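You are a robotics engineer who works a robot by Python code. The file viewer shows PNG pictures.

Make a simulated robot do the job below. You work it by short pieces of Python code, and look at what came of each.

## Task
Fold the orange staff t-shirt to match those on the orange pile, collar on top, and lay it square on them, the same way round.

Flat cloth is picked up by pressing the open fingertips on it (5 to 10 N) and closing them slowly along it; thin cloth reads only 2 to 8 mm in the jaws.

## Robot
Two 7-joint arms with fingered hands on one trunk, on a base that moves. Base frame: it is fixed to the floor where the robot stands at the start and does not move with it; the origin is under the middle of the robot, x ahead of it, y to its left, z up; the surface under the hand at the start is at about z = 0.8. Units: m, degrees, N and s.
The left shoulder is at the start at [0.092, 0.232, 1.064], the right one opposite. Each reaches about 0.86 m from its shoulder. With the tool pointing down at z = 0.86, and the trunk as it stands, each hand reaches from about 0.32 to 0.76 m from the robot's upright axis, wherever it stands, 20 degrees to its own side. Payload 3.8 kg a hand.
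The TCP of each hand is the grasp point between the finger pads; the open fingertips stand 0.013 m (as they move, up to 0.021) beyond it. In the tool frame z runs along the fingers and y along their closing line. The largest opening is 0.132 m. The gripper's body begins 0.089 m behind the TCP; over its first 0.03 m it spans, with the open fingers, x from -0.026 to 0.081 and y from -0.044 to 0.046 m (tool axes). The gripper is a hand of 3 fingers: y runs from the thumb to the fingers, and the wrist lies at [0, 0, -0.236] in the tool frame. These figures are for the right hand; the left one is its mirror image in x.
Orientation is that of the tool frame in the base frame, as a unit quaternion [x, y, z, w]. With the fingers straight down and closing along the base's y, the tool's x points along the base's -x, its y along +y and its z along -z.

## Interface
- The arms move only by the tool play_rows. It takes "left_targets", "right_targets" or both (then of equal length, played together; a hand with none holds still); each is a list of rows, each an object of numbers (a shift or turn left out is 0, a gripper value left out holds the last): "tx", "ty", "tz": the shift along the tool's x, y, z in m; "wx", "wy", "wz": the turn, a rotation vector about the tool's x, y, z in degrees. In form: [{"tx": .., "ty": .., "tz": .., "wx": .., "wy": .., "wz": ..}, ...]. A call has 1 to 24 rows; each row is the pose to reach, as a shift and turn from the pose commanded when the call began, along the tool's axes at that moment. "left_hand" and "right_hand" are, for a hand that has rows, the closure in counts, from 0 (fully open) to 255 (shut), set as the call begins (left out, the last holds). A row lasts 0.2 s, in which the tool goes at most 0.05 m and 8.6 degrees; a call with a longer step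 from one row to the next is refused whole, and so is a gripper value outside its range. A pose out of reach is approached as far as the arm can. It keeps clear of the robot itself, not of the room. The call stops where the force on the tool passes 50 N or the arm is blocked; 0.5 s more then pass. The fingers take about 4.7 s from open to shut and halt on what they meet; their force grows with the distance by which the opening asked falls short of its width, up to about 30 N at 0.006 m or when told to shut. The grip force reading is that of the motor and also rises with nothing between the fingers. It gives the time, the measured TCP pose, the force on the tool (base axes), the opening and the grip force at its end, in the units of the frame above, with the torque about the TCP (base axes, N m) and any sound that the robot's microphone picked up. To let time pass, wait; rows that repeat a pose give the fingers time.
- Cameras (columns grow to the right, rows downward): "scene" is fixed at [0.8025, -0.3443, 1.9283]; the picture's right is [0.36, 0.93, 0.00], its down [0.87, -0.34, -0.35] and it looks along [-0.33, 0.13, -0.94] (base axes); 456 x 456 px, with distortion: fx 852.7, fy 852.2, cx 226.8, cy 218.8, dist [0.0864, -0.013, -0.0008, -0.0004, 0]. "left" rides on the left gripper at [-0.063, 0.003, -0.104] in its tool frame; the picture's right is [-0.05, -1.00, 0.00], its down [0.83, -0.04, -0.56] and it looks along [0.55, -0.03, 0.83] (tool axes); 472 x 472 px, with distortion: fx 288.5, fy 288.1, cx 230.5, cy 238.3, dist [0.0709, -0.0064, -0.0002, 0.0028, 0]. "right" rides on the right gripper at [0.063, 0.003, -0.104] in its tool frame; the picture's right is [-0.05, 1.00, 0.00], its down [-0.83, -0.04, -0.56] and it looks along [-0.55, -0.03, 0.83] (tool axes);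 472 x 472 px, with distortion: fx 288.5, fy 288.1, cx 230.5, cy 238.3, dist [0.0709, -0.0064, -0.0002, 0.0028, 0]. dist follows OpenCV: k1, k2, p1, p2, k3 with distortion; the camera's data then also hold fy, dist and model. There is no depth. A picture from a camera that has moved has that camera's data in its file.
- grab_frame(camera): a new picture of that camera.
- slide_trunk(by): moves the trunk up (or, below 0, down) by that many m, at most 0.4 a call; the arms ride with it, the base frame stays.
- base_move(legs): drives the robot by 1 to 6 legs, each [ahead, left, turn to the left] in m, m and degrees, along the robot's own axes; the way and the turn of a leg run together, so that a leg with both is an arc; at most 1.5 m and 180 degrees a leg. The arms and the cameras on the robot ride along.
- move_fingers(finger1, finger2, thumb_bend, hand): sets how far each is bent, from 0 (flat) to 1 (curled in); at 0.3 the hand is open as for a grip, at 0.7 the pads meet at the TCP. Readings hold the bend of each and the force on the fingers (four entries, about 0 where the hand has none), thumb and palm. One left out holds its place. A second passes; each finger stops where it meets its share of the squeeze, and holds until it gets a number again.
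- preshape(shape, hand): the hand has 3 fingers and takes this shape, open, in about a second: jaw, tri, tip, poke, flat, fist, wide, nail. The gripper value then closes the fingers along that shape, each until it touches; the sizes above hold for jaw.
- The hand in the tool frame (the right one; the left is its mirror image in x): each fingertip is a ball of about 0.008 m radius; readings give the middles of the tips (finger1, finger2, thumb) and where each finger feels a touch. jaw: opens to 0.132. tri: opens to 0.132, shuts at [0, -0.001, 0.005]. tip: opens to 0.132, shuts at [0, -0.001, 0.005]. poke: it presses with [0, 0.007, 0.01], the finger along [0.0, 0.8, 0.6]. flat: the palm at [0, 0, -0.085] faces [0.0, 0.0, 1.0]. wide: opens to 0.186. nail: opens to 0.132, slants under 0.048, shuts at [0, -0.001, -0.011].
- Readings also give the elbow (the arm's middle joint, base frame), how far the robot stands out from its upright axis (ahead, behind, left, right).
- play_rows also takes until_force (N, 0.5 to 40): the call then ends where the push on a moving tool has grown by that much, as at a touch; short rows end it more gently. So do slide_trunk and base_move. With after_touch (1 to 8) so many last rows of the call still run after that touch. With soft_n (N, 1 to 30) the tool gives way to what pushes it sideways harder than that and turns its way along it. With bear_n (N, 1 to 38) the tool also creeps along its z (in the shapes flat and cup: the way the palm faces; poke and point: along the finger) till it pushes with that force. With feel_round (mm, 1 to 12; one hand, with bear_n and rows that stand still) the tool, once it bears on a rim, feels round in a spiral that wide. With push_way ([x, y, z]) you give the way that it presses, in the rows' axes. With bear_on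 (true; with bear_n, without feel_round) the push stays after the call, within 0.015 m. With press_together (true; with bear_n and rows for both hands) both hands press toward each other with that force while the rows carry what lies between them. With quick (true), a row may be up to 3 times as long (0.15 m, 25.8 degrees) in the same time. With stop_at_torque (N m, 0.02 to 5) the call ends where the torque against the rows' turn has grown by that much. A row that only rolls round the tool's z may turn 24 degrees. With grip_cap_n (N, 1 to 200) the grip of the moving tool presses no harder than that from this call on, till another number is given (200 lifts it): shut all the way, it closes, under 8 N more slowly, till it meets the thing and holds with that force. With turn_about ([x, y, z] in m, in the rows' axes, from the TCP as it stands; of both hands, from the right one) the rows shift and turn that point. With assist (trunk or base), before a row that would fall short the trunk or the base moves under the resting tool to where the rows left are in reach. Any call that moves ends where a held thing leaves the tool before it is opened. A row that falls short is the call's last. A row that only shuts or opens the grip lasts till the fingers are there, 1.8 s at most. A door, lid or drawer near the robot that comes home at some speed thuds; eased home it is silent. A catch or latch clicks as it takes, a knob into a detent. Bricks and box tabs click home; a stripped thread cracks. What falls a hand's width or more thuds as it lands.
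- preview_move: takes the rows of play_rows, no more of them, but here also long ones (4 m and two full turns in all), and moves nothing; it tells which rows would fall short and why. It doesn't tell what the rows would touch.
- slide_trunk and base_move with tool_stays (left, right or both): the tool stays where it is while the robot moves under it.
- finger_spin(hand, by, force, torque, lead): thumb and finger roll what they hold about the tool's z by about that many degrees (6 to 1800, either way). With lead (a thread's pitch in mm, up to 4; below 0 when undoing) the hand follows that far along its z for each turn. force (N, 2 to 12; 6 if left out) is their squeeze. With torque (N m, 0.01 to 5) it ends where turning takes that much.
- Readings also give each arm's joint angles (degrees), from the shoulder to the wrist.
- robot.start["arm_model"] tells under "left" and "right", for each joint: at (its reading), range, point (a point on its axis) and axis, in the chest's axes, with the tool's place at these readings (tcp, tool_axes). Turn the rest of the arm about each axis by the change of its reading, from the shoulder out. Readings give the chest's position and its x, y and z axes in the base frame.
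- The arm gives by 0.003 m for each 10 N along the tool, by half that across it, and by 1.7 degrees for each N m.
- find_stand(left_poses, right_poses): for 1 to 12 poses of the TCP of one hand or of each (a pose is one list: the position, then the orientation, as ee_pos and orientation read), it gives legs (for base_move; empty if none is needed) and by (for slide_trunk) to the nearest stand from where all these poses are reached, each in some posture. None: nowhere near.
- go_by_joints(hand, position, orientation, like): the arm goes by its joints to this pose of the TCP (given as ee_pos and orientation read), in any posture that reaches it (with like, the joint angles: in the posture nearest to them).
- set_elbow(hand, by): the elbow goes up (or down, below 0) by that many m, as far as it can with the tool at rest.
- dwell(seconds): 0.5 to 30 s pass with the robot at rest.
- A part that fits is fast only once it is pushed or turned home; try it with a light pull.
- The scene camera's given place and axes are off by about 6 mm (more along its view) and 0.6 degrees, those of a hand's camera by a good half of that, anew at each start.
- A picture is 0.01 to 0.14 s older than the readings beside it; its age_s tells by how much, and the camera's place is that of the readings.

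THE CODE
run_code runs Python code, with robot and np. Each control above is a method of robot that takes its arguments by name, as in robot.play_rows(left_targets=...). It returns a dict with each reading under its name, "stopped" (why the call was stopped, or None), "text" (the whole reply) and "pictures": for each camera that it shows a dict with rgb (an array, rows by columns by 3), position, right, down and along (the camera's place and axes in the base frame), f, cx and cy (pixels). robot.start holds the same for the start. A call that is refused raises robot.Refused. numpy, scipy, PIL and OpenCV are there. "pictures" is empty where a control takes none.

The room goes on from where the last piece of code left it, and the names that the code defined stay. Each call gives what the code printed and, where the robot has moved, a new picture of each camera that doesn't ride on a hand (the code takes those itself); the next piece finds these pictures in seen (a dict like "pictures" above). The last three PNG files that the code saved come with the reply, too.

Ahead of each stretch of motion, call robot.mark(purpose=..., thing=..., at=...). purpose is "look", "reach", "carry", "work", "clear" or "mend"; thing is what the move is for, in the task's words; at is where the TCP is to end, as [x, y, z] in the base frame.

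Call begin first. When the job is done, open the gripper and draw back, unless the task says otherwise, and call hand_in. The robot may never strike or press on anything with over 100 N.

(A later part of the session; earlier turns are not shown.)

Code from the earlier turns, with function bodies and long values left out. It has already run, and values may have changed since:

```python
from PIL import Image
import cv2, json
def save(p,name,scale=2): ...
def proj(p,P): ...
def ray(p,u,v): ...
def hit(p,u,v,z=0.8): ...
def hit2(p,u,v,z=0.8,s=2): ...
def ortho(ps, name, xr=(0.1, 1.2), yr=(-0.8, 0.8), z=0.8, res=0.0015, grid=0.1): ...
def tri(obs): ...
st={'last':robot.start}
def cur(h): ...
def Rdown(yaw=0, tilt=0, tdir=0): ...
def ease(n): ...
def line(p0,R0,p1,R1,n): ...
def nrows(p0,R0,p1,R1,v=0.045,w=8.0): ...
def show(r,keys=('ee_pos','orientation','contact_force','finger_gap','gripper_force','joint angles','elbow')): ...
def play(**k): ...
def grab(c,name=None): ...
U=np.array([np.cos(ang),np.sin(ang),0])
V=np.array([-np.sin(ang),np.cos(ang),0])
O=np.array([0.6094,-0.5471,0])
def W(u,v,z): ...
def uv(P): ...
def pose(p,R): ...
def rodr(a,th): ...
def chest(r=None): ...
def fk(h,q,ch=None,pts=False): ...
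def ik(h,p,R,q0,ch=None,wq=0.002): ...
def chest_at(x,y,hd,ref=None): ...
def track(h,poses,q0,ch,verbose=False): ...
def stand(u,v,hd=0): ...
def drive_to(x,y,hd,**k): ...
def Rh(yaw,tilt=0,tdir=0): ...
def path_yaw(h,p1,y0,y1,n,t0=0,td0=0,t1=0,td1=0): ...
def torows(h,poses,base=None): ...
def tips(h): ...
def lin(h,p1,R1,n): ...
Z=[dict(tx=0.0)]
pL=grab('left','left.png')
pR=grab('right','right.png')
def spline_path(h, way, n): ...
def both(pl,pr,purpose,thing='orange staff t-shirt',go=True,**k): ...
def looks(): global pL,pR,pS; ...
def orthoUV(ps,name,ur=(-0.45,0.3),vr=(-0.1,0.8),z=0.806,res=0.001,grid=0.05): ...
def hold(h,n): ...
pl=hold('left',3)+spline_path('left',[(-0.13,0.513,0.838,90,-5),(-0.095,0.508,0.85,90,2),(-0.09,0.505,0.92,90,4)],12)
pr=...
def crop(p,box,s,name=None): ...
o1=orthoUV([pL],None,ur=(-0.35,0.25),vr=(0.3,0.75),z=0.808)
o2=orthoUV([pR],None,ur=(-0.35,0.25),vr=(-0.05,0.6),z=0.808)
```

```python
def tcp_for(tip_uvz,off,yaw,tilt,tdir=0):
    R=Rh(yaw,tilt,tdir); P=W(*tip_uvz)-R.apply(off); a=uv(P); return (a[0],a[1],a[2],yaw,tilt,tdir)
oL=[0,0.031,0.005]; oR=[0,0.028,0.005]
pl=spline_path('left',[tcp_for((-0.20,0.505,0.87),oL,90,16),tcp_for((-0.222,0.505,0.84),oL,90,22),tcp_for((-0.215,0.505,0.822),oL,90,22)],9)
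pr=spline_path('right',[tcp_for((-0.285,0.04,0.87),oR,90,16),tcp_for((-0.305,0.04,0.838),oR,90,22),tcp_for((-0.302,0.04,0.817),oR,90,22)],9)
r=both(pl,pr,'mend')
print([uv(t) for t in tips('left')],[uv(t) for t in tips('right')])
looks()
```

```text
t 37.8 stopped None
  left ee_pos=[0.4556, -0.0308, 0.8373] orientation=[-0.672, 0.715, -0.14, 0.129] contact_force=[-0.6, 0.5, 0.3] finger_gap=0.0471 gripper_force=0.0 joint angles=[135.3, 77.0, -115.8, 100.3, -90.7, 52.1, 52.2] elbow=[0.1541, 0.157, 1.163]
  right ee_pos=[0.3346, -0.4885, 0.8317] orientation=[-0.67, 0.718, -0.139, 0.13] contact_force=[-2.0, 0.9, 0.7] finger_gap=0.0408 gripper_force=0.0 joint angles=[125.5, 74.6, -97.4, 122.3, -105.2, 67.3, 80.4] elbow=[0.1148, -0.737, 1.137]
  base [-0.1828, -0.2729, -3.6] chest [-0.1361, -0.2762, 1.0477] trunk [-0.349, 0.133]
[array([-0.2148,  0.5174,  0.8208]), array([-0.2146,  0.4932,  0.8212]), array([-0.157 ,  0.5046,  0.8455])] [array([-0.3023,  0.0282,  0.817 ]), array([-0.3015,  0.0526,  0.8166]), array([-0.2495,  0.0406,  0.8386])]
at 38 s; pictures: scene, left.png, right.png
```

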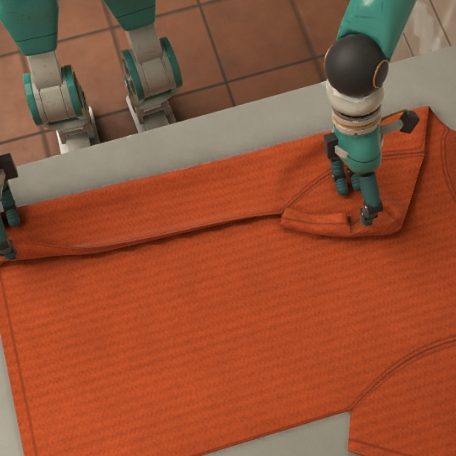

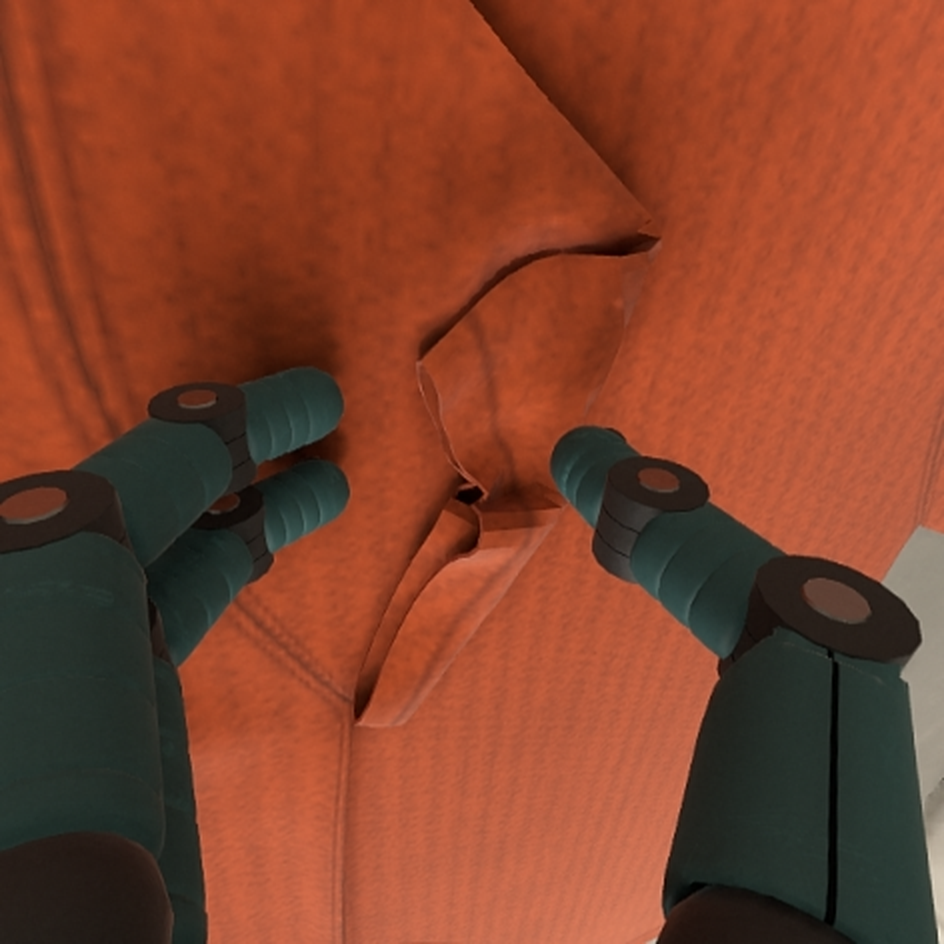

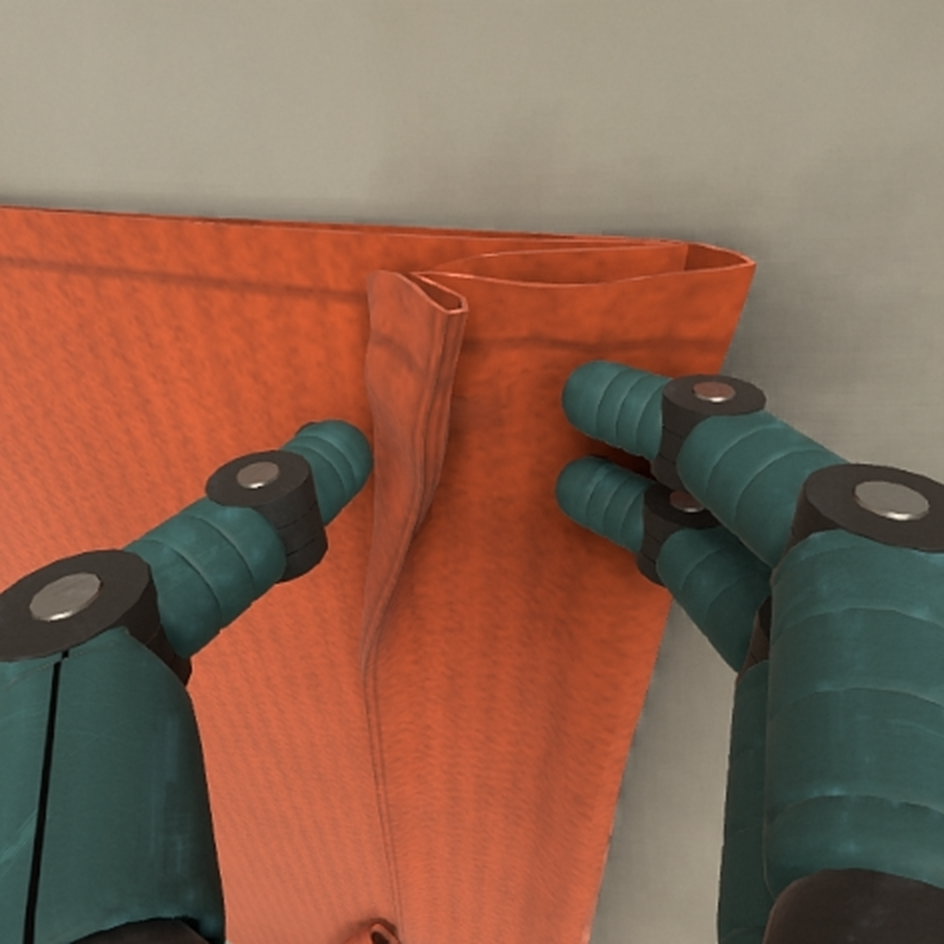

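```python
pl=spline_path('left',[tcp_for((-0.17,0.503,0.8215),oL,90,22),tcp_for((-0.075,0.497,0.8215),oL,90,22),tcp_for((-0.055,0.497,0.84),oL,90,20),tcp_for((-0.05,0.5,0.885),oL,90,14)],16)
pr=spline_path('right',[tcp_for((-0.28,0.04,0.819),oR,90,22),tcp_for((-0.205,0.04,0.818),oR,90,22),tcp_for((-0.185,0.04,0.835),oR,90,18),tcp_for((-0.18,0.035,0.88),oR,90,8)],16)
r=both(pl,pr,'mend')
looks(); orthoUV([pS],'o.png');
```

```text
left hand would fall short: row 13, 14, 15, 16 (row 13: the arm is stretched; short by 0.007 m and 1.0 degrees; no clear posture reaches the last pose from here; it does with the base 0.1 m ahead and 0.0 to the left; it does with the tool turned by [-2.0, -30.0, 0.0] degrees about the base axes; with assist the robot looks for a place from which the rows are in reach)
left fingertips at the last pose, as now bent (base frame): [[0.593, -0.033, 0.886], [0.592, -0.057, 0.886], [0.653, -0.049, 0.902]]
right fingertips at the last pose, as now bent (base frame): [[0.432, -0.512, 0.88], [0.433, -0.488, 0.88], [0.489, -0.504, 0.889]]
at 38 s; pictures: scene, left.png, right.png, o.png
```

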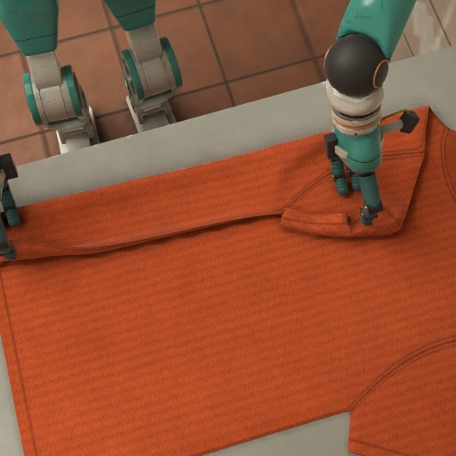

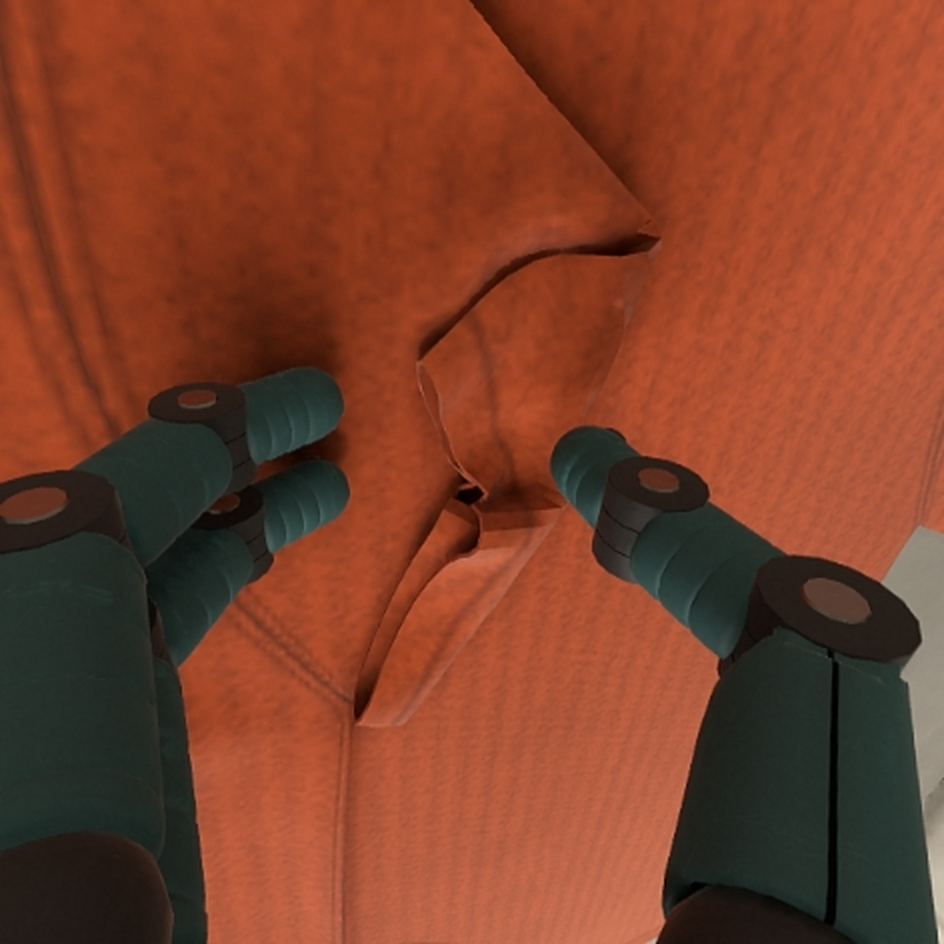

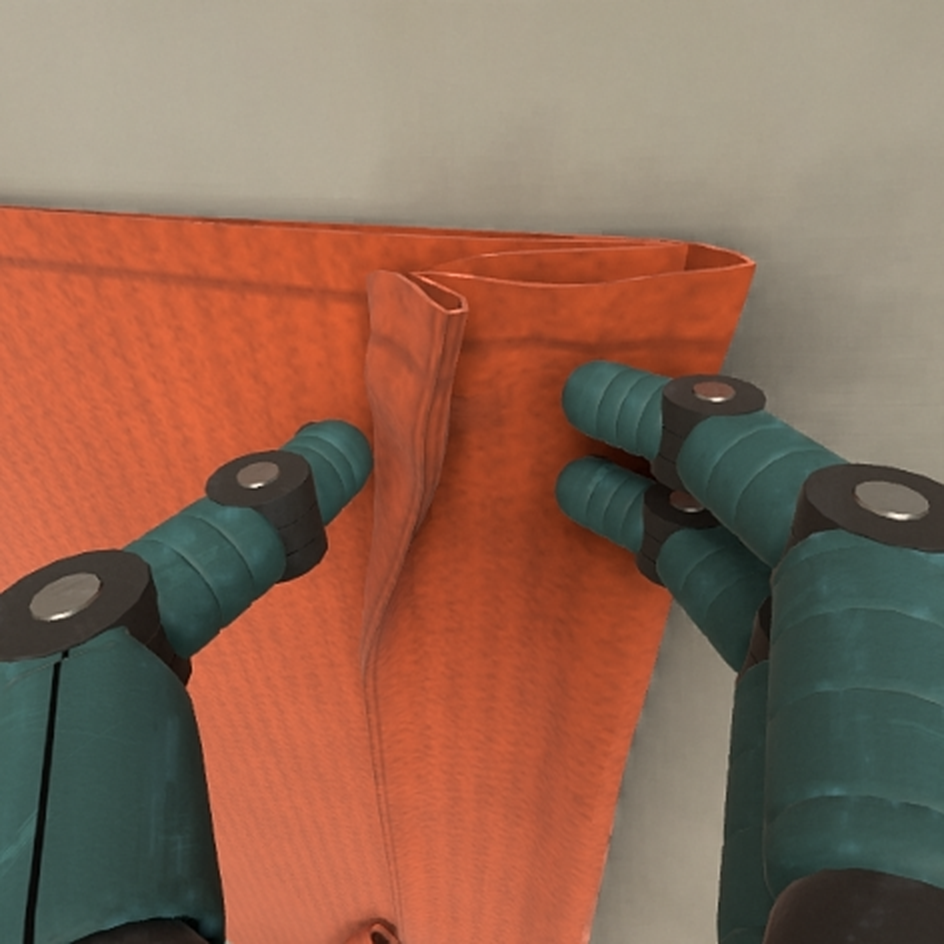

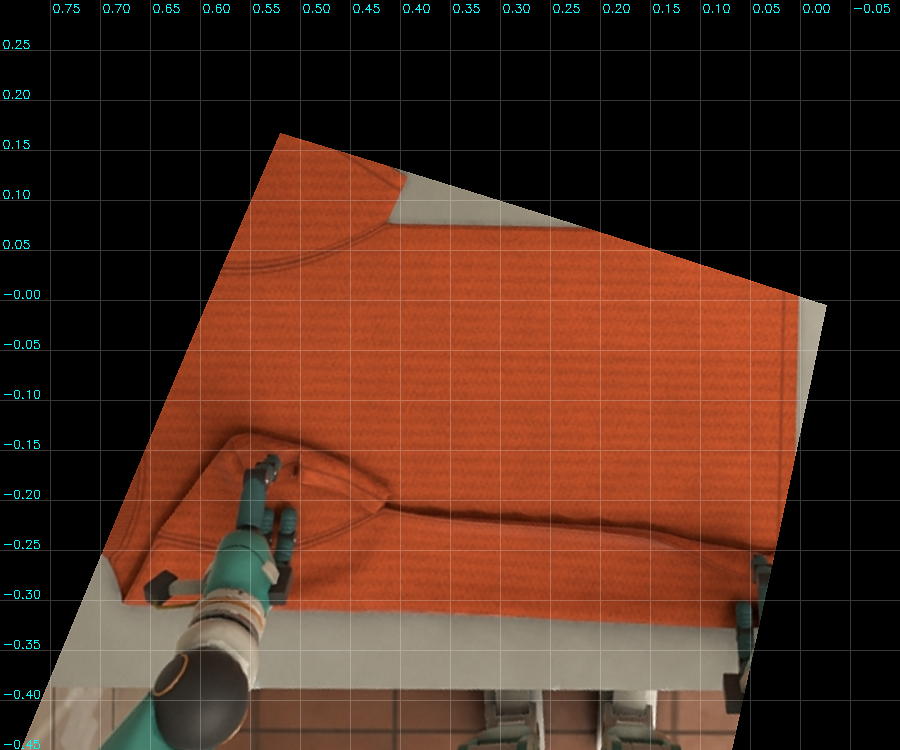

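```python
pl=spline_path('left',[tcp_for((-0.18,0.508,0.8215),oL,90,23),tcp_for((-0.08,0.503,0.8215),oL,90,27),tcp_for((-0.06,0.5,0.84),oL,90,28),tcp_for((-0.058,0.5,0.875),oL,90,28)],16)
pr=spline_path('right',[tcp_for((-0.28,0.04,0.819),oR,90,22),tcp_for((-0.205,0.04,0.818),oR,90,22),tcp_for((-0.185,0.04,0.835),oR,90,18),tcp_for((-0.18,0.035,0.88),oR,90,8)],16)
r=both(pl,pr,'mend')
if r: looks(); orthoUV([pS],'o.png');
```

```text
t 41.5 stopped None
  left ee_pos=[0.6093, -0.0464, 0.8949] orientation=[-0.661, 0.71, -0.176, 0.167] contact_force=[-0.5, 0.5, 0.0] finger_gap=0.0471 gripper_force=0.0 joint angles=[129.1, 56.9, -106.3, 56.3, -76.2, 55.5, 26.2] elbow=[0.2189, 0.0641, 1.1359]
  right ee_pos=[0.4595, -0.5022, 0.8887] orientation=[-0.682, 0.728, -0.052, 0.047] contact_force=[-0.7, 0.4, 0.3] finger_gap=0.0408 gripper_force=0.0 joint angles=[128.0, 57.4, -93.0, 72.8, -77.9, 79.6, 42.0] elbow=[0.1739, -0.659, 1.1371]
  base [-0.1828, -0.2729, -3.6] chest [-0.1358, -0.2761, 1.0469] trunk [-0.349, 0.133]
at 41 s; pictures: scene, left.png, right.png, o.png
```

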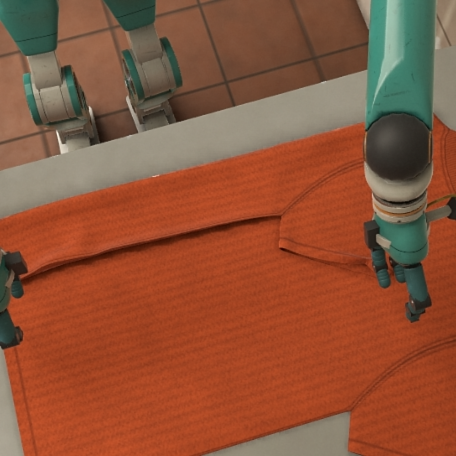

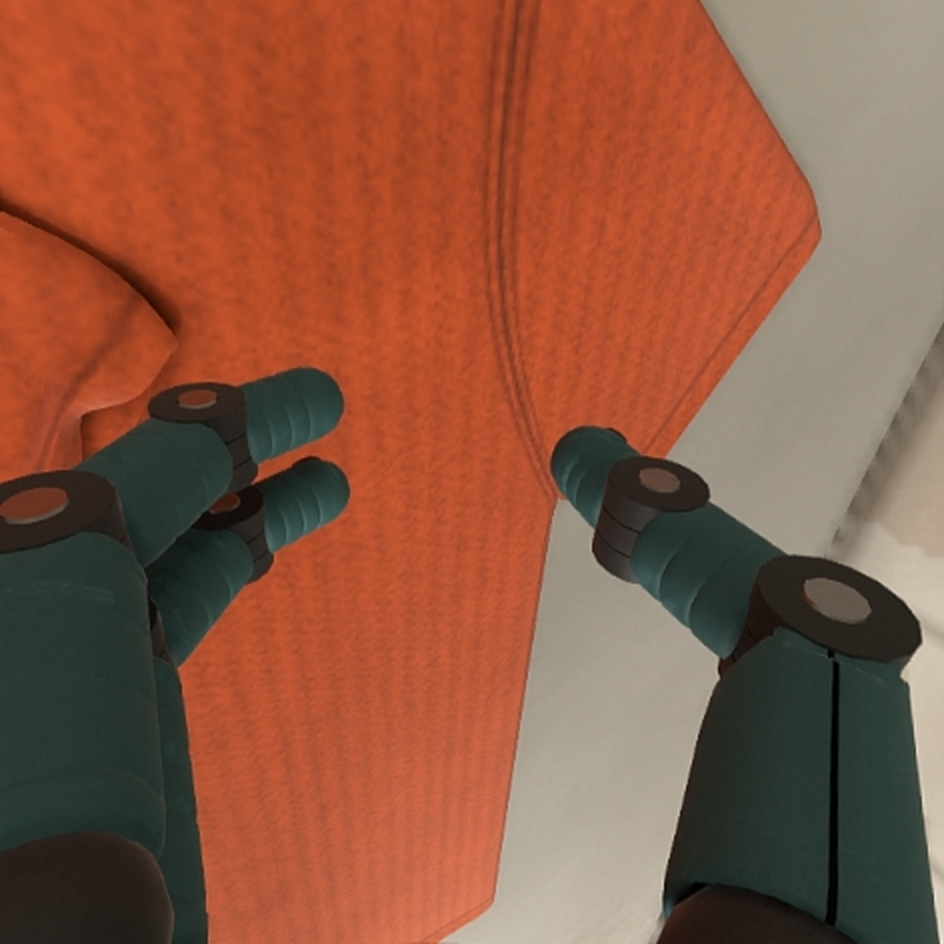

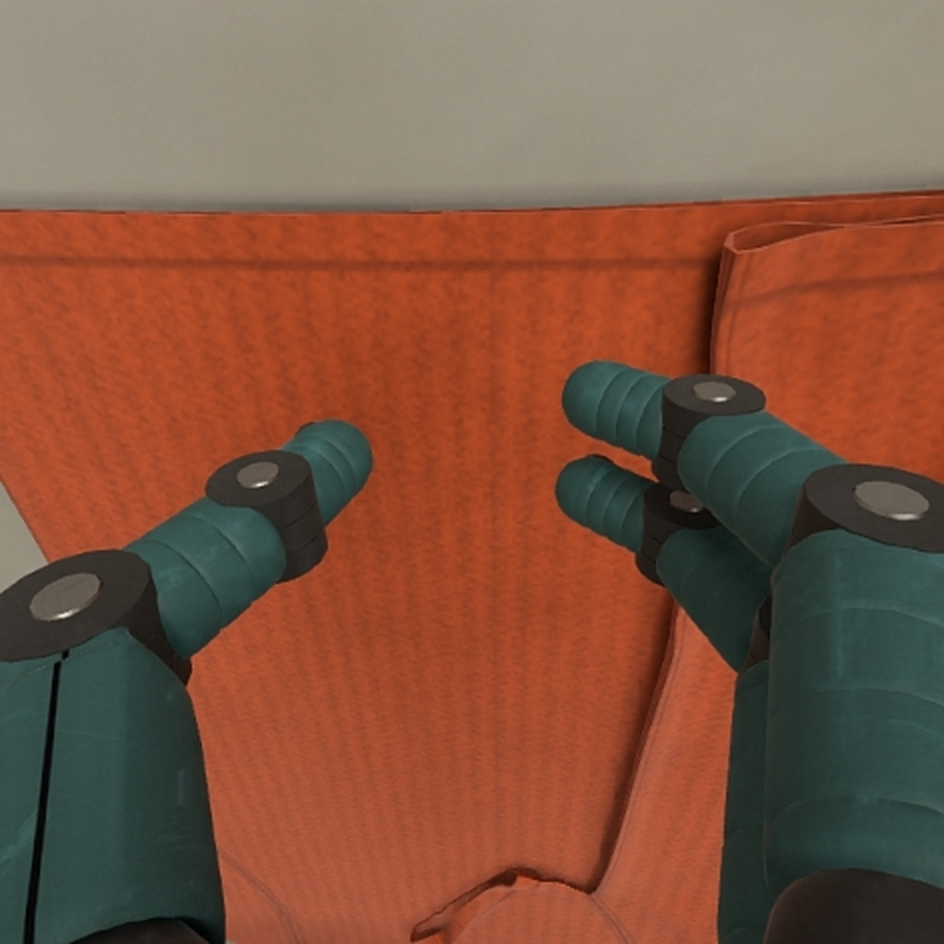

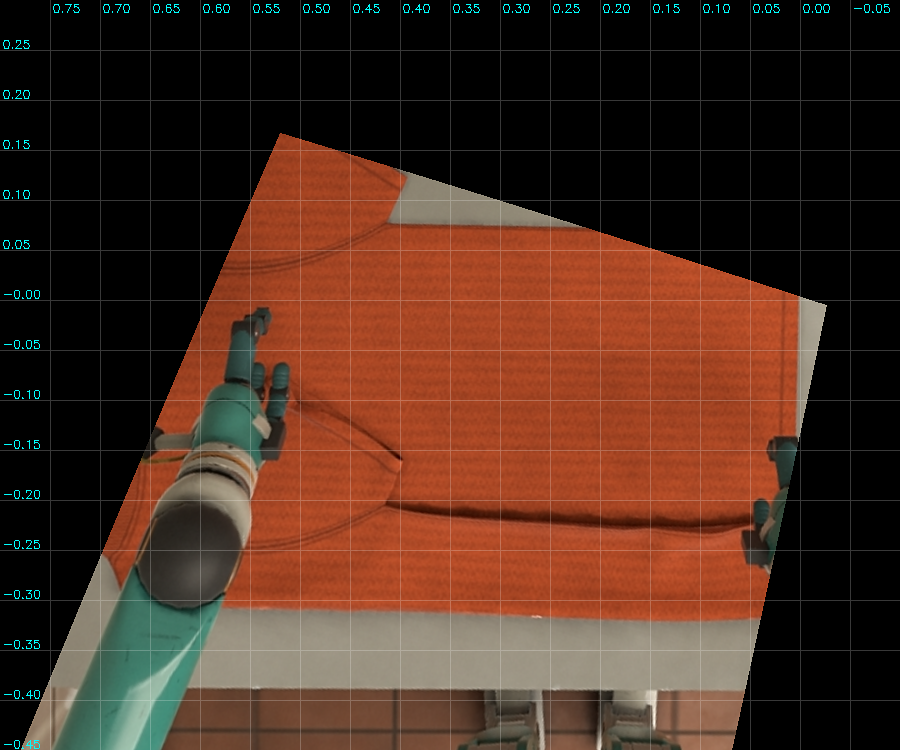

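```python
print('far sleeve corner',uv(hit2(pL,822,234,0.807)),uv(hit2(pL,808,180,0.807)),'armpit',uv(hit2(pL,557,497,0.807)),'hem',uv(hit2(pL,493,903,.807)),'near sleeve tip',uv(hit2(pL,178,338,.812)))
print('far edge by right',uv(hit2(pR,5,490,0.804)),uv(hit2(pR,45,557,0.804)))
qL=st['last']['left_joint angles']; qR=st['last']['right_joint angles']
pathL=[(0.172,0.52,0.86,0),(0.172,0.52,0.818,0),(0.1,0.52,0.95,3),(-0.03,0.52,0.99,6),(-0.2,0.52,0.84,5),(-0.3,0.52,0.84,-22)]
pathR=[(0.04,0.03,0.86,0),(0.04,0.03,0.815,0),(-0.04,0.03,0.87,15),(-0.09,0.03,0.835,30),(-0.18,0.03,0.835,-22)]
for su,sv,hd in((-0.575,0.27,0),(-0.59,0.26,-8),(-0.60,0.26,-12)):
    ch=stand(su,sv,hd)
    print('stand',su,sv,hd,W(su,sv,0))
    print(' L',track('left',[(W(*p[:3]),Rh(90,p[3])) for p in pathL],qL,ch,True)[0])
    print(' R',track('right',[(W(*p[:3]),Rh(90,p[3])) for p in pathR],qR,ch,True)[0])
print(robot.find_stand(left_poses=[pose(W(0.172,0.52,0.818),Rh(90))],right_poses=[pose(W(0.04,0.03,0.815),Rh(90))])['text'])
```

```text
far sleeve corner [0.201  0.5113 0.807 ] [0.1773 0.5339 0.807 ] armpit [0.0719 0.3999 0.807 ] hem [ 0.0731 -0.0422  0.807 ] near sleeve tip [-0.0782  0.5016  0.812 ]
far edge by right [0.0702 0.1133 0.804 ] [0.0706 0.1531 0.804 ]
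stand -0.575 0.27 0 [ 0.05355811 -0.23958611  0.        ]
    [0.172 0.52  0.86 ] [ 122.   33. -100.   11.  -66.   87.    4.] 0.0132 4.5 [ 0.49 -0.03  1.08]
    [0.172 0.52  0.818] [118.  32. -98.  11. -67.  83.   4.] 0.0127 4.3 [ 0.49 -0.03  1.05]
    [0.1  0.52 0.95] [134.  55. -99.  52. -68.  90.  24.] 0.0 0.0 [0.46 0.08 1.16]
    [-0.03  0.52  0.99] [143.  78. -97.  96. -70.  89.  46.] 0.0 0.0 [0.38 0.19 1.2 ]
    [-0.2   0.52  0.84] [ 133.   95. -103.  141.  -87.   73.   72.] 0.0 0.0 [0.32 0.25 1.15]
    [-0.3   0.52  0.84] [ 131.   93. -105.  140.  -64.   80.   65.] 0.0 0.0 [0.33 0.25 1.15]
 L 0.02659610693687237
    [0.04 0.03 0.86] [125.  64. -94.  77. -74.  82.  38.] 0.0 0.0 [ 0.39 -0.66  1.13]
    [0.04  0.03  0.815] [121.  63. -95.  77. -76.  78.  38.] 0.0 0.0 [ 0.39 -0.66  1.11]
    [-0.04  0.03  0.87] [125.  82. -92. 115. -90.  73.  61.] 0.0 0.0 [ 0.31 -0.73  1.14]
    [-0.09   0.03   0.835] [ 117.   90.  -93.  139. -120.   67.   84.] 0.0 0.0 [ 0.28 -0.76  1.12]
    [-0.18   0.03   0.835] [115.  80. -87. 114. -64.  90.  56.] 0.0 0.0 [ 0.33 -0.73  1.11]
 R 4.60800940350852e-05
stand -0.59 0.26 -8 [ 0.03792835 -0.24857002  0.        ]
    [0.172 0.52  0.86 ] [120.  43. -99.  11. -67.  89.   2.] 0.0067 2.3 [ 0.5  -0.04  1.08]
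    [0.172 0.52  0.818] [116.  42. -97.  11. -67.  86.   2.] 0.0062 2.1 [ 0.5  -0.04  1.05]
    [0.1  0.52 0.95] [132.  69. -97.  59. -71.  90.  25.] 0.0 0.0 [0.46 0.09 1.16]
    [-0.03  0.52  0.99] [140.  91. -94. 100. -73.  93.  46.] 0.0 0.0 [0.38 0.18 1.18]
    [-0.2   0.52  0.84] [ 168.  110. -143.  142.  -90.   75.   67.] 0.0016 0.5 [0.3  0.25 1.14]
    [-0.3   0.52  0.84] [ 166.  107. -145.  141.  -67.   82.   62.] 0.0 0.0 [0.31 0.24 1.15]
 L 0.013600235422145623
    [0.04 0.03 0.86] [125.  45. -92.  58. -74.  85.  30.] 0.0 0.0 [ 0.37 -0.63  1.11]
    [0.04  0.03  0.815] [121.  44. -93.  59. -75.  81.  31.] 0.0 0.0 [ 0.38 -0.63  1.09]
    [-0.04  0.03  0.87] [126.  67. -90. 104. -89.  73.  57.] 0.0 0.0 [ 0.3  -0.72  1.14]
    [-0.09   0.03   0.835] [ 118.   75.  -90.  129. -118.   68.   81.] 0.0 0.0 [ 0.26 -0.76  1.11]
    [-0.18   0.03   0.835] [115.  64. -82. 102. -66.  95.  54.] 0.0 0.0 [ 0.31 -0.72  1.09]
 R 5.397078015366347e-05
stand -0.6 0.26 -12 [ 0.02795033 -0.24790728  0.        ]
    [0.172 0.52  0.86 ] [118.  48. -99.  11. -67.  90.   1.] 0.005 1.7 [ 0.51 -0.04  1.08]
    [0.172 0.52  0.818] [114.  47. -97.  11. -67.  86.   1.] 0.0044 1.5 [ 0.51 -0.04  1.05]
    [0.1  0.52 0.95] [131.  74. -97.  61. -72.  91.  25.] 0.0 0.0 [0.46 0.09 1.16]
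    [-0.03  0.52  0.99] [139.  96. -93. 101. -74.  95.  46.] 0.0 0.0 [0.38 0.18 1.17]
    [-0.2   0.52  0.84] [ 168.  120. -140.  142.  -91.   83.   64.] 0.0029 1.0 [0.29 0.25 1.1 ]
    [-0.3   0.52  0.84] [ 166.  118. -143.  142.  -70.   90.   63.] 0.0 0.0 [0.3  0.25 1.11]
 L 0.010022228193981669
    [0.04 0.03 0.86] [126.  34. -91.  43. -74.  87.  23.] 0.0 0.0 [ 0.36 -0.59  1.1 ]
    [0.04  0.03  0.815] [122.  33. -92.  44. -75.  83.  24.] 0.0 0.0 [ 0.36 -0.59  1.08]
    [-0.04  0.03  0.87] [126.  59. -89.  96. -89.  73.  54.] 0.0 0.0 [ 0.29 -0.71  1.13]
    [-0.09   0.03   0.835] [ 118.   68.  -88.  123. -116.   67.   77.] 0.0 0.0 [ 0.25 -0.75  1.11]
    [-0.18   0.03   0.835] [115.  56. -81.  94. -68.  98.  52.] 0.0 0.0 [ 0.3  -0.71  1.08]
 R 8.646758244184364e-05
legs: [[0.375, 0.075, 0.0], [0.0, 0.0, -15.0]]
by: 0.1
at 41 s; pictures: scene
```

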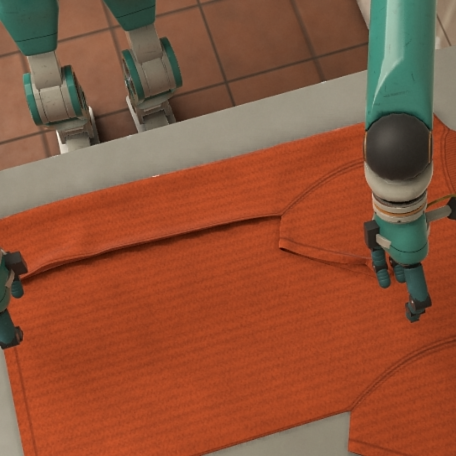

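```python
b=W(-0.582,0.28,0)
robot.mark(purpose='reach',thing='orange staff t-shirt',at=W(0.165,0.513,0.82).tolist())
r=drive_to(b[0],b[1],-15.8)
if r['stopped'] is None:
    r=both(spline_path('left',[(0.164,0.513,0.85,90,0)],7),spline_path('right',[(0.040,0.028,0.85,90,0)],7),'reach',left_hand=198,right_hand=200)
    looks(); print([uv(t) for t in tips('left')],[uv(t) for t in tips('right')])
```

```text
t 43.6 stopped None
  left ee_pos=[0.8701, -0.1715, 0.8947] orientation=[-0.584, 0.775, -0.192, 0.148] contact_force=[-0.4, 0.6, 0.1] finger_gap=0.0471 gripper_force=0.0 joint angles=[129.2, 56.9, -106.4, 56.3, -76.3, 55.5, 26.2] elbow=[0.511, 0.0169, 1.1359]
  right ee_pos=[0.6291, -0.5865, 0.8885] orientation=[-0.603, 0.795, -0.056, 0.042] contact_force=[-0.6, 0.8, 0.2] finger_gap=0.0408 gripper_force=0.0 joint angles=[128.0, 57.4, -93.0, 72.9, -77.9, 79.6, 42.0] elbow=[0.3172, -0.6809, 1.1371]
  base [0.0477, -0.2323, -15.3] chest [0.0935, -0.2426, 1.0471] trunk [-0.348, 0.134]
t 45.4 stopped None
  left ee_pos=[0.8062, -0.0467, 0.8501] orientation=[-0.682, 0.731, -0.001, 0.001] contact_force=[0.1, 0.4, 0.3] finger_gap=0.0306 gripper_force=0.0 joint angles=[122.4, 57.5, -104.9, 38.2, -63.3, 83.7, 15.3] elbow=[0.5161, 0.027, 1.105]
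  right ee_pos=[0.6513, -0.5217, 0.8502] orientation=[-0.683, 0.73, -0.001, -0.001] contact_force=[0.2, 0.1, 0.1] finger_gap=0.0267 gripper_force=0.1 joint angles=[124.7, 41.8, -91.4, 55.1, -74.2, 85.0, 27.2] elbow=[0.3671, -0.6139, 1.1049]
  base [0.0481, -0.2322, -15.3] chest [0.0934, -0.2426, 1.0471] trunk [-0.348, 0.134]
[array([0.1419, 0.5248, 0.8449]), array([0.1406, 0.5007, 0.8448]), array([0.1863, 0.5121, 0.846 ])] [array([0.0182, 0.0165, 0.8438]), array([0.0181, 0.0396, 0.8448]), array([0.0632, 0.0284, 0.8468])]
at 45 s; pictures: scene, left.png, right.png
```

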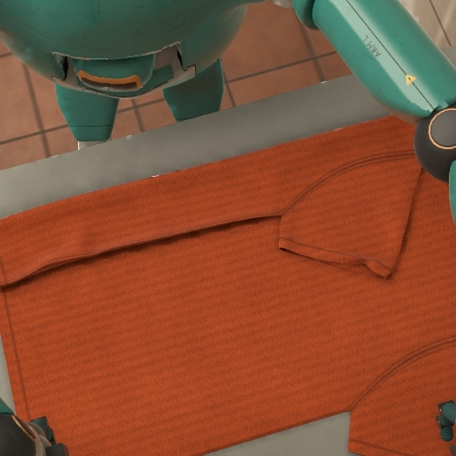

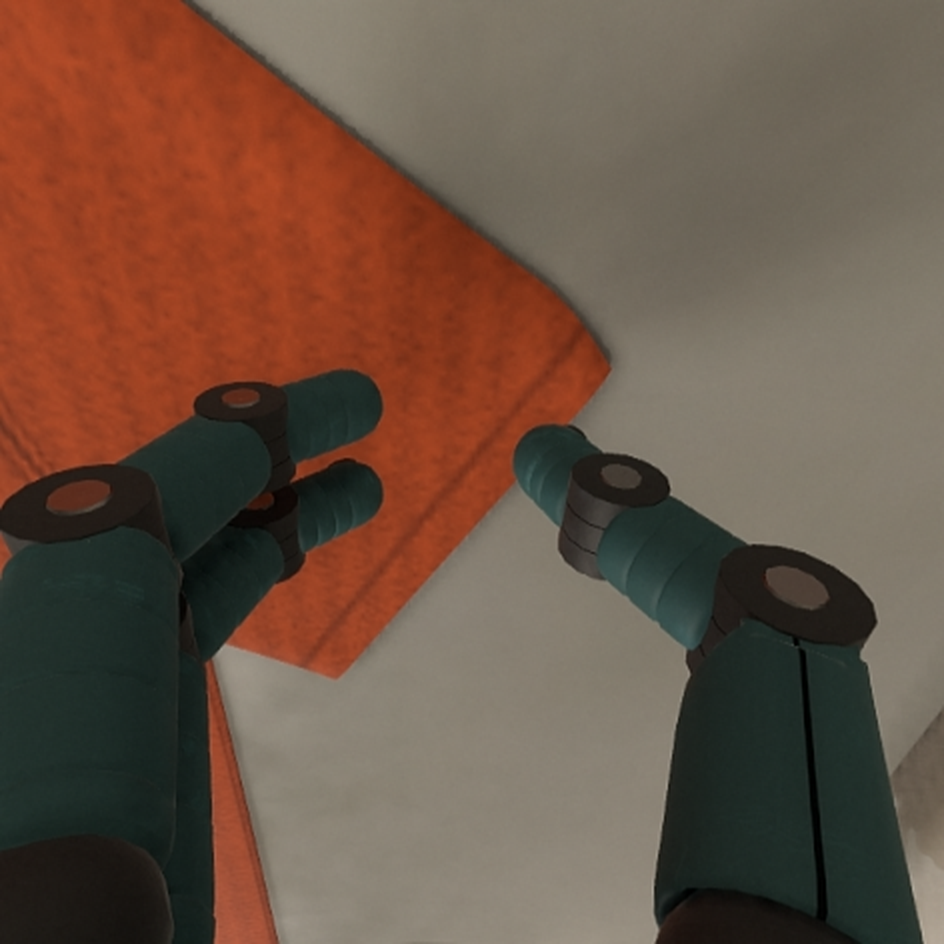

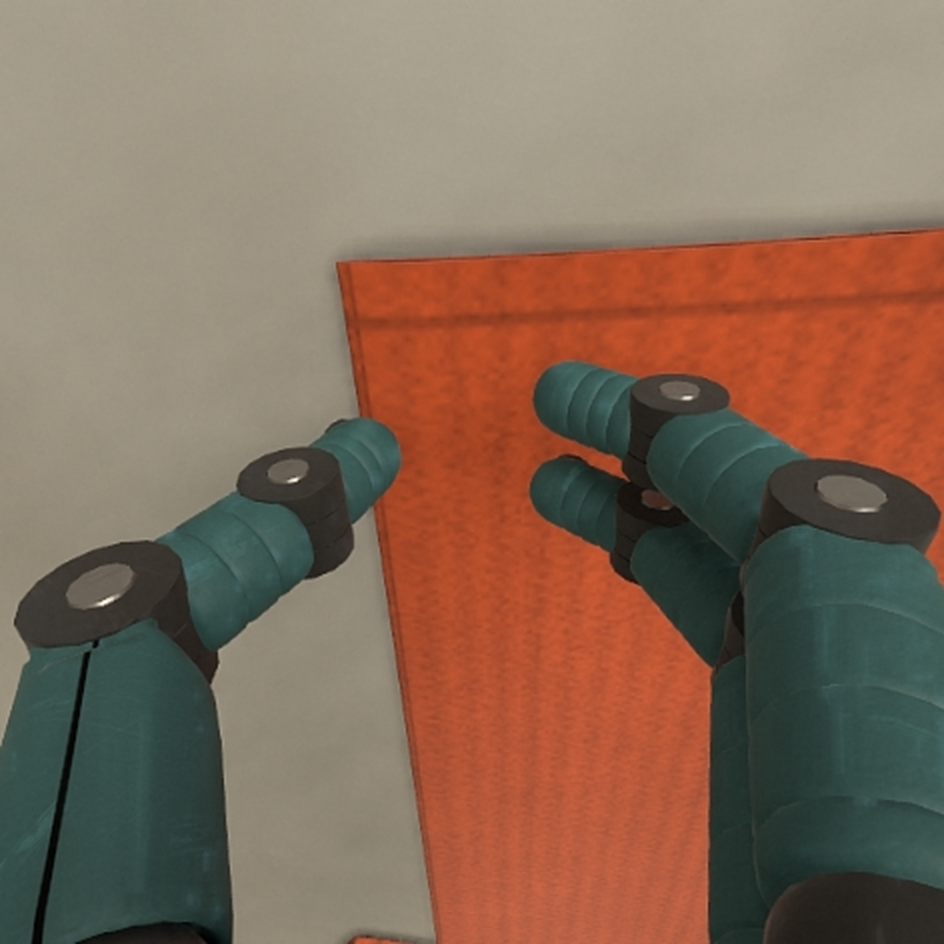

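```python
c1=uv(hit2(pL,611,369,0.807)); c2=uv(hit2(pR,336,262,0.803)); print('sleeve corner',c1,uv(hit2(pL,560,295,.807)),'low',uv(hit2(pL,338,680,.807)),'hem corner',c2,uv(hit2(pR,436,930,.803)))
gL=W(c1[0]-0.013-0.0225,c1[1]+0.002,0.806); gR=W(c2[0]-0.006-0.0225,c2[1]+0.027,0.803); print(uv(gL),uv(gR))
robot.mark(purpose='reach',thing='orange staff t-shirt',at=[float(gL[0]),float(gL[1]),0.818])
r=play(left_targets=torows('left',lin('left',gL,Rh(90,-1),9)),right_targets=torows('right',lin('right',gR,Rh(90,-2.5),9)),until_force=3)
robot.mark(purpose='work',thing='orange staff t-shirt',at=cur('left')[0].tolist())
r=play(left_targets=Z*3,right_targets=Z*3,bear_n=7)
tL0=[uv(t) for t in tips('left')]; tR0=[uv(t) for t in tips('right')]; print(tL0,tR0)
if min(r['left_contact_force'][2],r['right_contact_force'][2])>4.5:
    r=play(left_targets=Z*5,right_targets=Z*5,bear_n=7,left_hand=255,right_hand=255)
    print([uv(t) for t in tips('left')],[uv(t) for t in tips('right')])
looks(); orthoUV([pS],'o.png');
```

```text
sleeve corner [0.2031 0.5149 0.807 ] [0.1865 0.534  0.807 ] low [0.1206 0.3797 0.807 ] hem corner [ 0.0704 -0.0009  0.803 ] [0.0755 0.3965 0.803 ]
[0.1676 0.5169 0.806 ] [0.0419 0.0261 0.803 ]
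t 47.6 stopped stopped in row 8 (left hand): the force on the tool changed by as much as was asked; the commanded pose now lies on the row's line, as far along as the tool got
  left ee_pos=[0.8103, -0.0432, 0.8199] orientation=[-0.685, 0.728, 0.005, -0.001] contact_force=[0.0, -0.1, 1.5] finger_gap=0.03 gripper_force=0.0 joint angles=[118.5, 54.3, -104.2, 32.4, -62.9, 83.0, 12.9] elbow=[0.521, 0.014, 1.0819]
  right ee_pos=[0.652, -0.5237, 0.8163] orientation=[-0.683, 0.73, 0.014, -0.01] contact_force=[0.4, -0.2, 0.3] finger_gap=0.0279 gripper_force=0.0 joint angles=[121.5, 39.0, -91.7, 50.7, -74.2, 84.3, 24.8] elbow=[0.374, -0.6052, 1.0829]
  base [0.0481, -0.2322, -15.3] chest [0.0932, -0.2426, 1.0471] trunk [-0.348, 0.134]
t 48.4 stopped None
  left ee_pos=[0.8096, -0.0436, 0.8197] orientation=[-0.686, 0.728, 0.004, -0.001] contact_force=[-0.3, 0.2, 7.0] finger_gap=0.0285 gripper_force=0.0 joint angles=[118.5, 54.6, -104.2, 33.3, -63.0, 82.5, 13.4] elbow=[0.5211, 0.0159, 1.0832]
  right ee_pos=[0.6522, -0.5236, 0.8146] orientation=[-0.683, 0.731, 0.012, -0.009] contact_force=[0.4, -0.5, 6.3] finger_gap=0.0285 gripper_force=0.2 joint angles=[121.3, 39.0, -91.7, 50.9, -74.4, 83.9, 25.0] elbow=[0.374, -0.6052, 1.0829]
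  base [0.0481, -0.2322, -15.3] chest [0.0927, -0.2424, 1.0473] trunk [-0.348, 0.134]
[array([0.1432, 0.5267, 0.8152]), array([0.1445, 0.5036, 0.8145]), array([0.1895, 0.5156, 0.8153])] [array([0.0191, 0.0139, 0.8101]), array([0.019 , 0.0378, 0.8099]), array([0.0641, 0.0266, 0.8105])]
t 51.5 stopped None
  left ee_pos=[0.8088, -0.0431, 0.8193] orientation=[-0.686, 0.728, 0.004, -0.002] contact_force=[0.4, 0.0, 6.5] finger_gap=0.0 gripper_force=29.7 joint angles=[118.5, 54.8, -104.2, 33.6, -63.0, 82.5, 13.5] elbow=[0.5201, 0.0171, 1.0828]
  right ee_pos=[0.6513, -0.523, 0.8151] orientation=[-0.683, 0.731, 0.013, -0.009] contact_force=[0.2, -0.3, 7.7] finger_gap=0.0 gripper_force=29.8 joint angles=[121.3, 39.1, -91.6, 51.1, -74.4, 84.0, 25.1] elbow=[0.374, -0.6052, 1.0829]
  base [0.0481, -0.2322, -15.3] chest [0.0926, -0.2424, 1.0473] trunk [-0.348, 0.134]
[array([0.1599, 0.5277, 0.8143]), array([0.1596, 0.5038, 0.8144]), array([0.1707, 0.5153, 0.8148])] [array([0.0364, 0.0152, 0.8089]), array([0.0354, 0.0389, 0.8106]), array([0.0472, 0.0269, 0.811 ])]
at 52 s; pictures: scene, left.png, right.png, o.png
```

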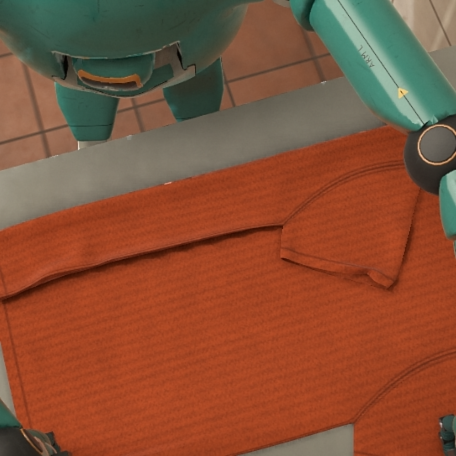

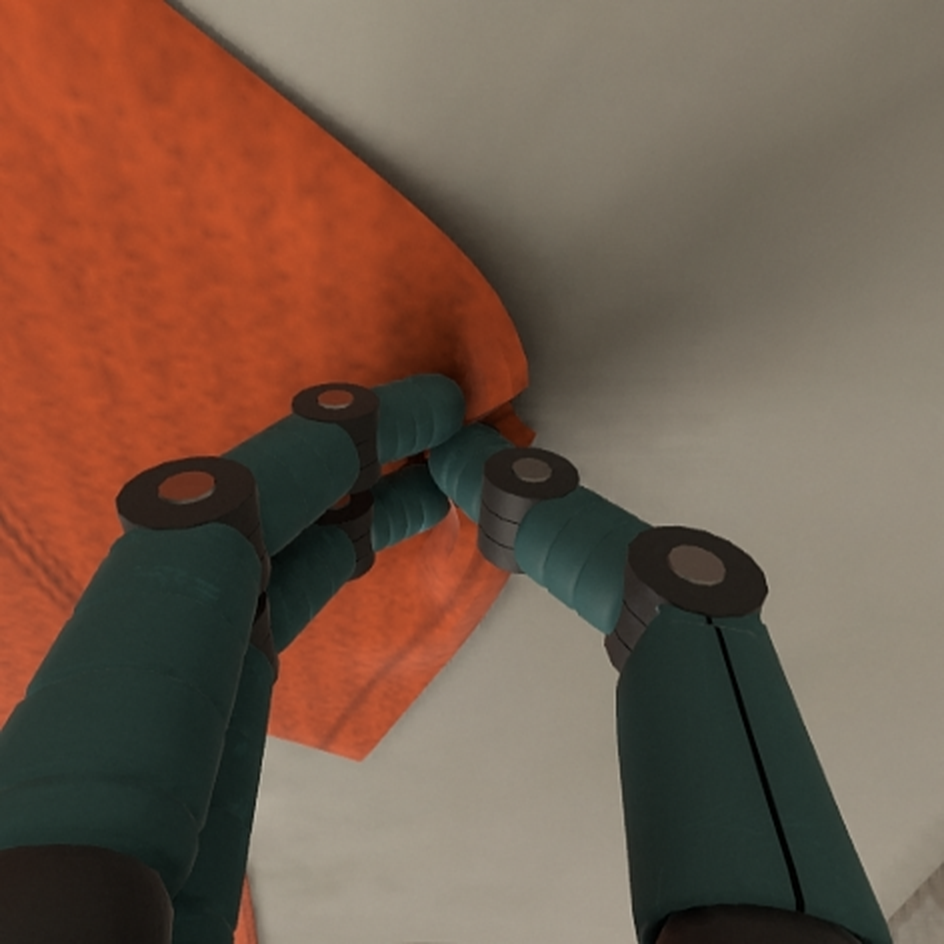

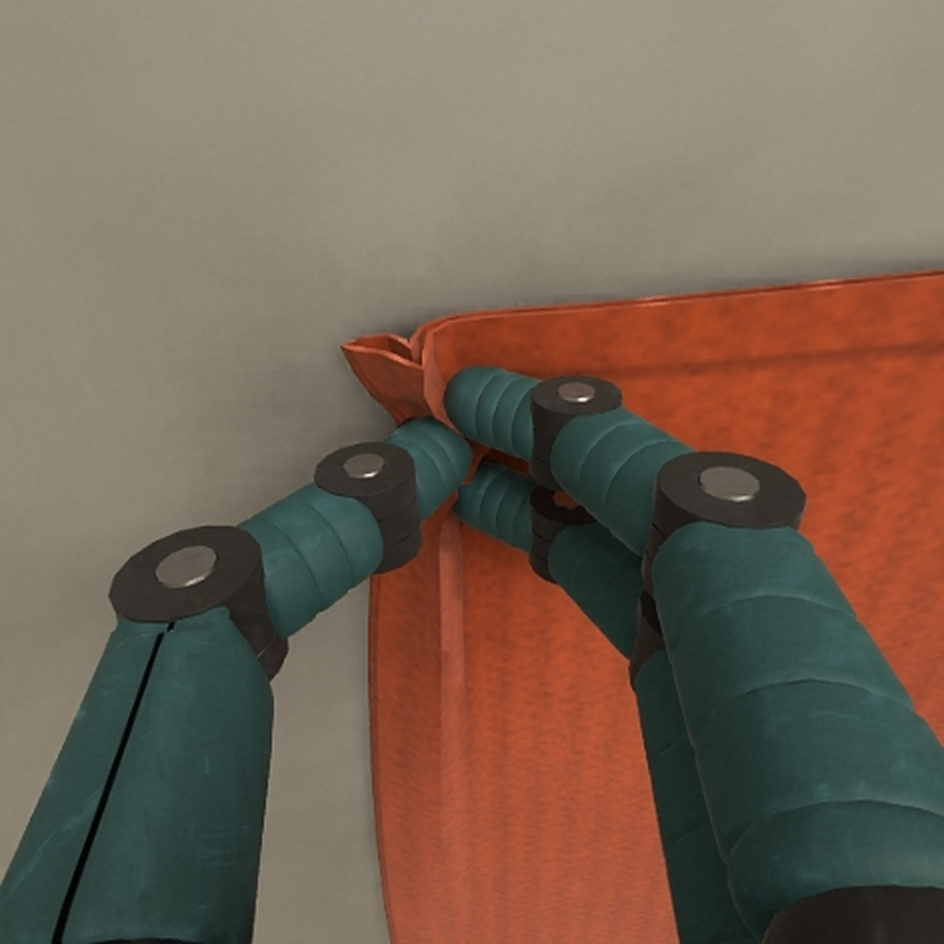

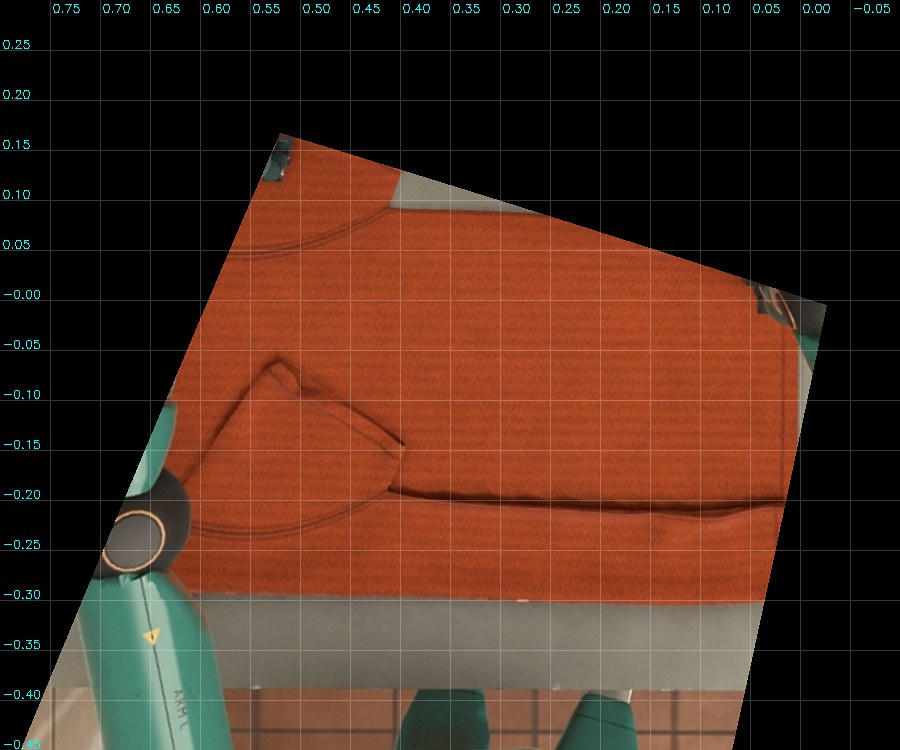

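```python
pl=spline_path('left',[(0.158,0.516,0.845,90,1),(0.13,0.516,0.895,90,3)],6)
pr=spline_path('right',[(0.037,0.027,0.83,90,0),(0.025,0.027,0.848,90,5)],6)
r=both(pl,pr,'work')
if r: looks()
```

```text
t 53.9 stopped None
  left ee_pos=[0.7748, -0.0408, 0.8908] orientation=[-0.683, 0.731, -0.016, 0.015] contact_force=[0.1, 0.1, -0.3] finger_gap=0.0 gripper_force=30.0 joint angles=[129.2, 69.0, -104.8, 59.3, -67.4, 82.2, 25.5] elbow=[0.492, 0.0822, 1.1439]
  right ee_pos=[0.6367, -0.5221, 0.8443] orientation=[-0.683, 0.729, -0.033, 0.029] contact_force=[0.1, 1.0, 0.1] finger_gap=0.0 gripper_force=30.2 joint angles=[124.4, 48.9, -91.6, 70.2, -78.3, 78.4, 35.3] elbow=[0.3479, -0.6478, 1.1118]
  base [0.0481, -0.2322, -15.3] chest [0.0934, -0.2426, 1.0469] trunk [-0.348, 0.134]
at 54 s; pictures: scene, left.png, right.png
```

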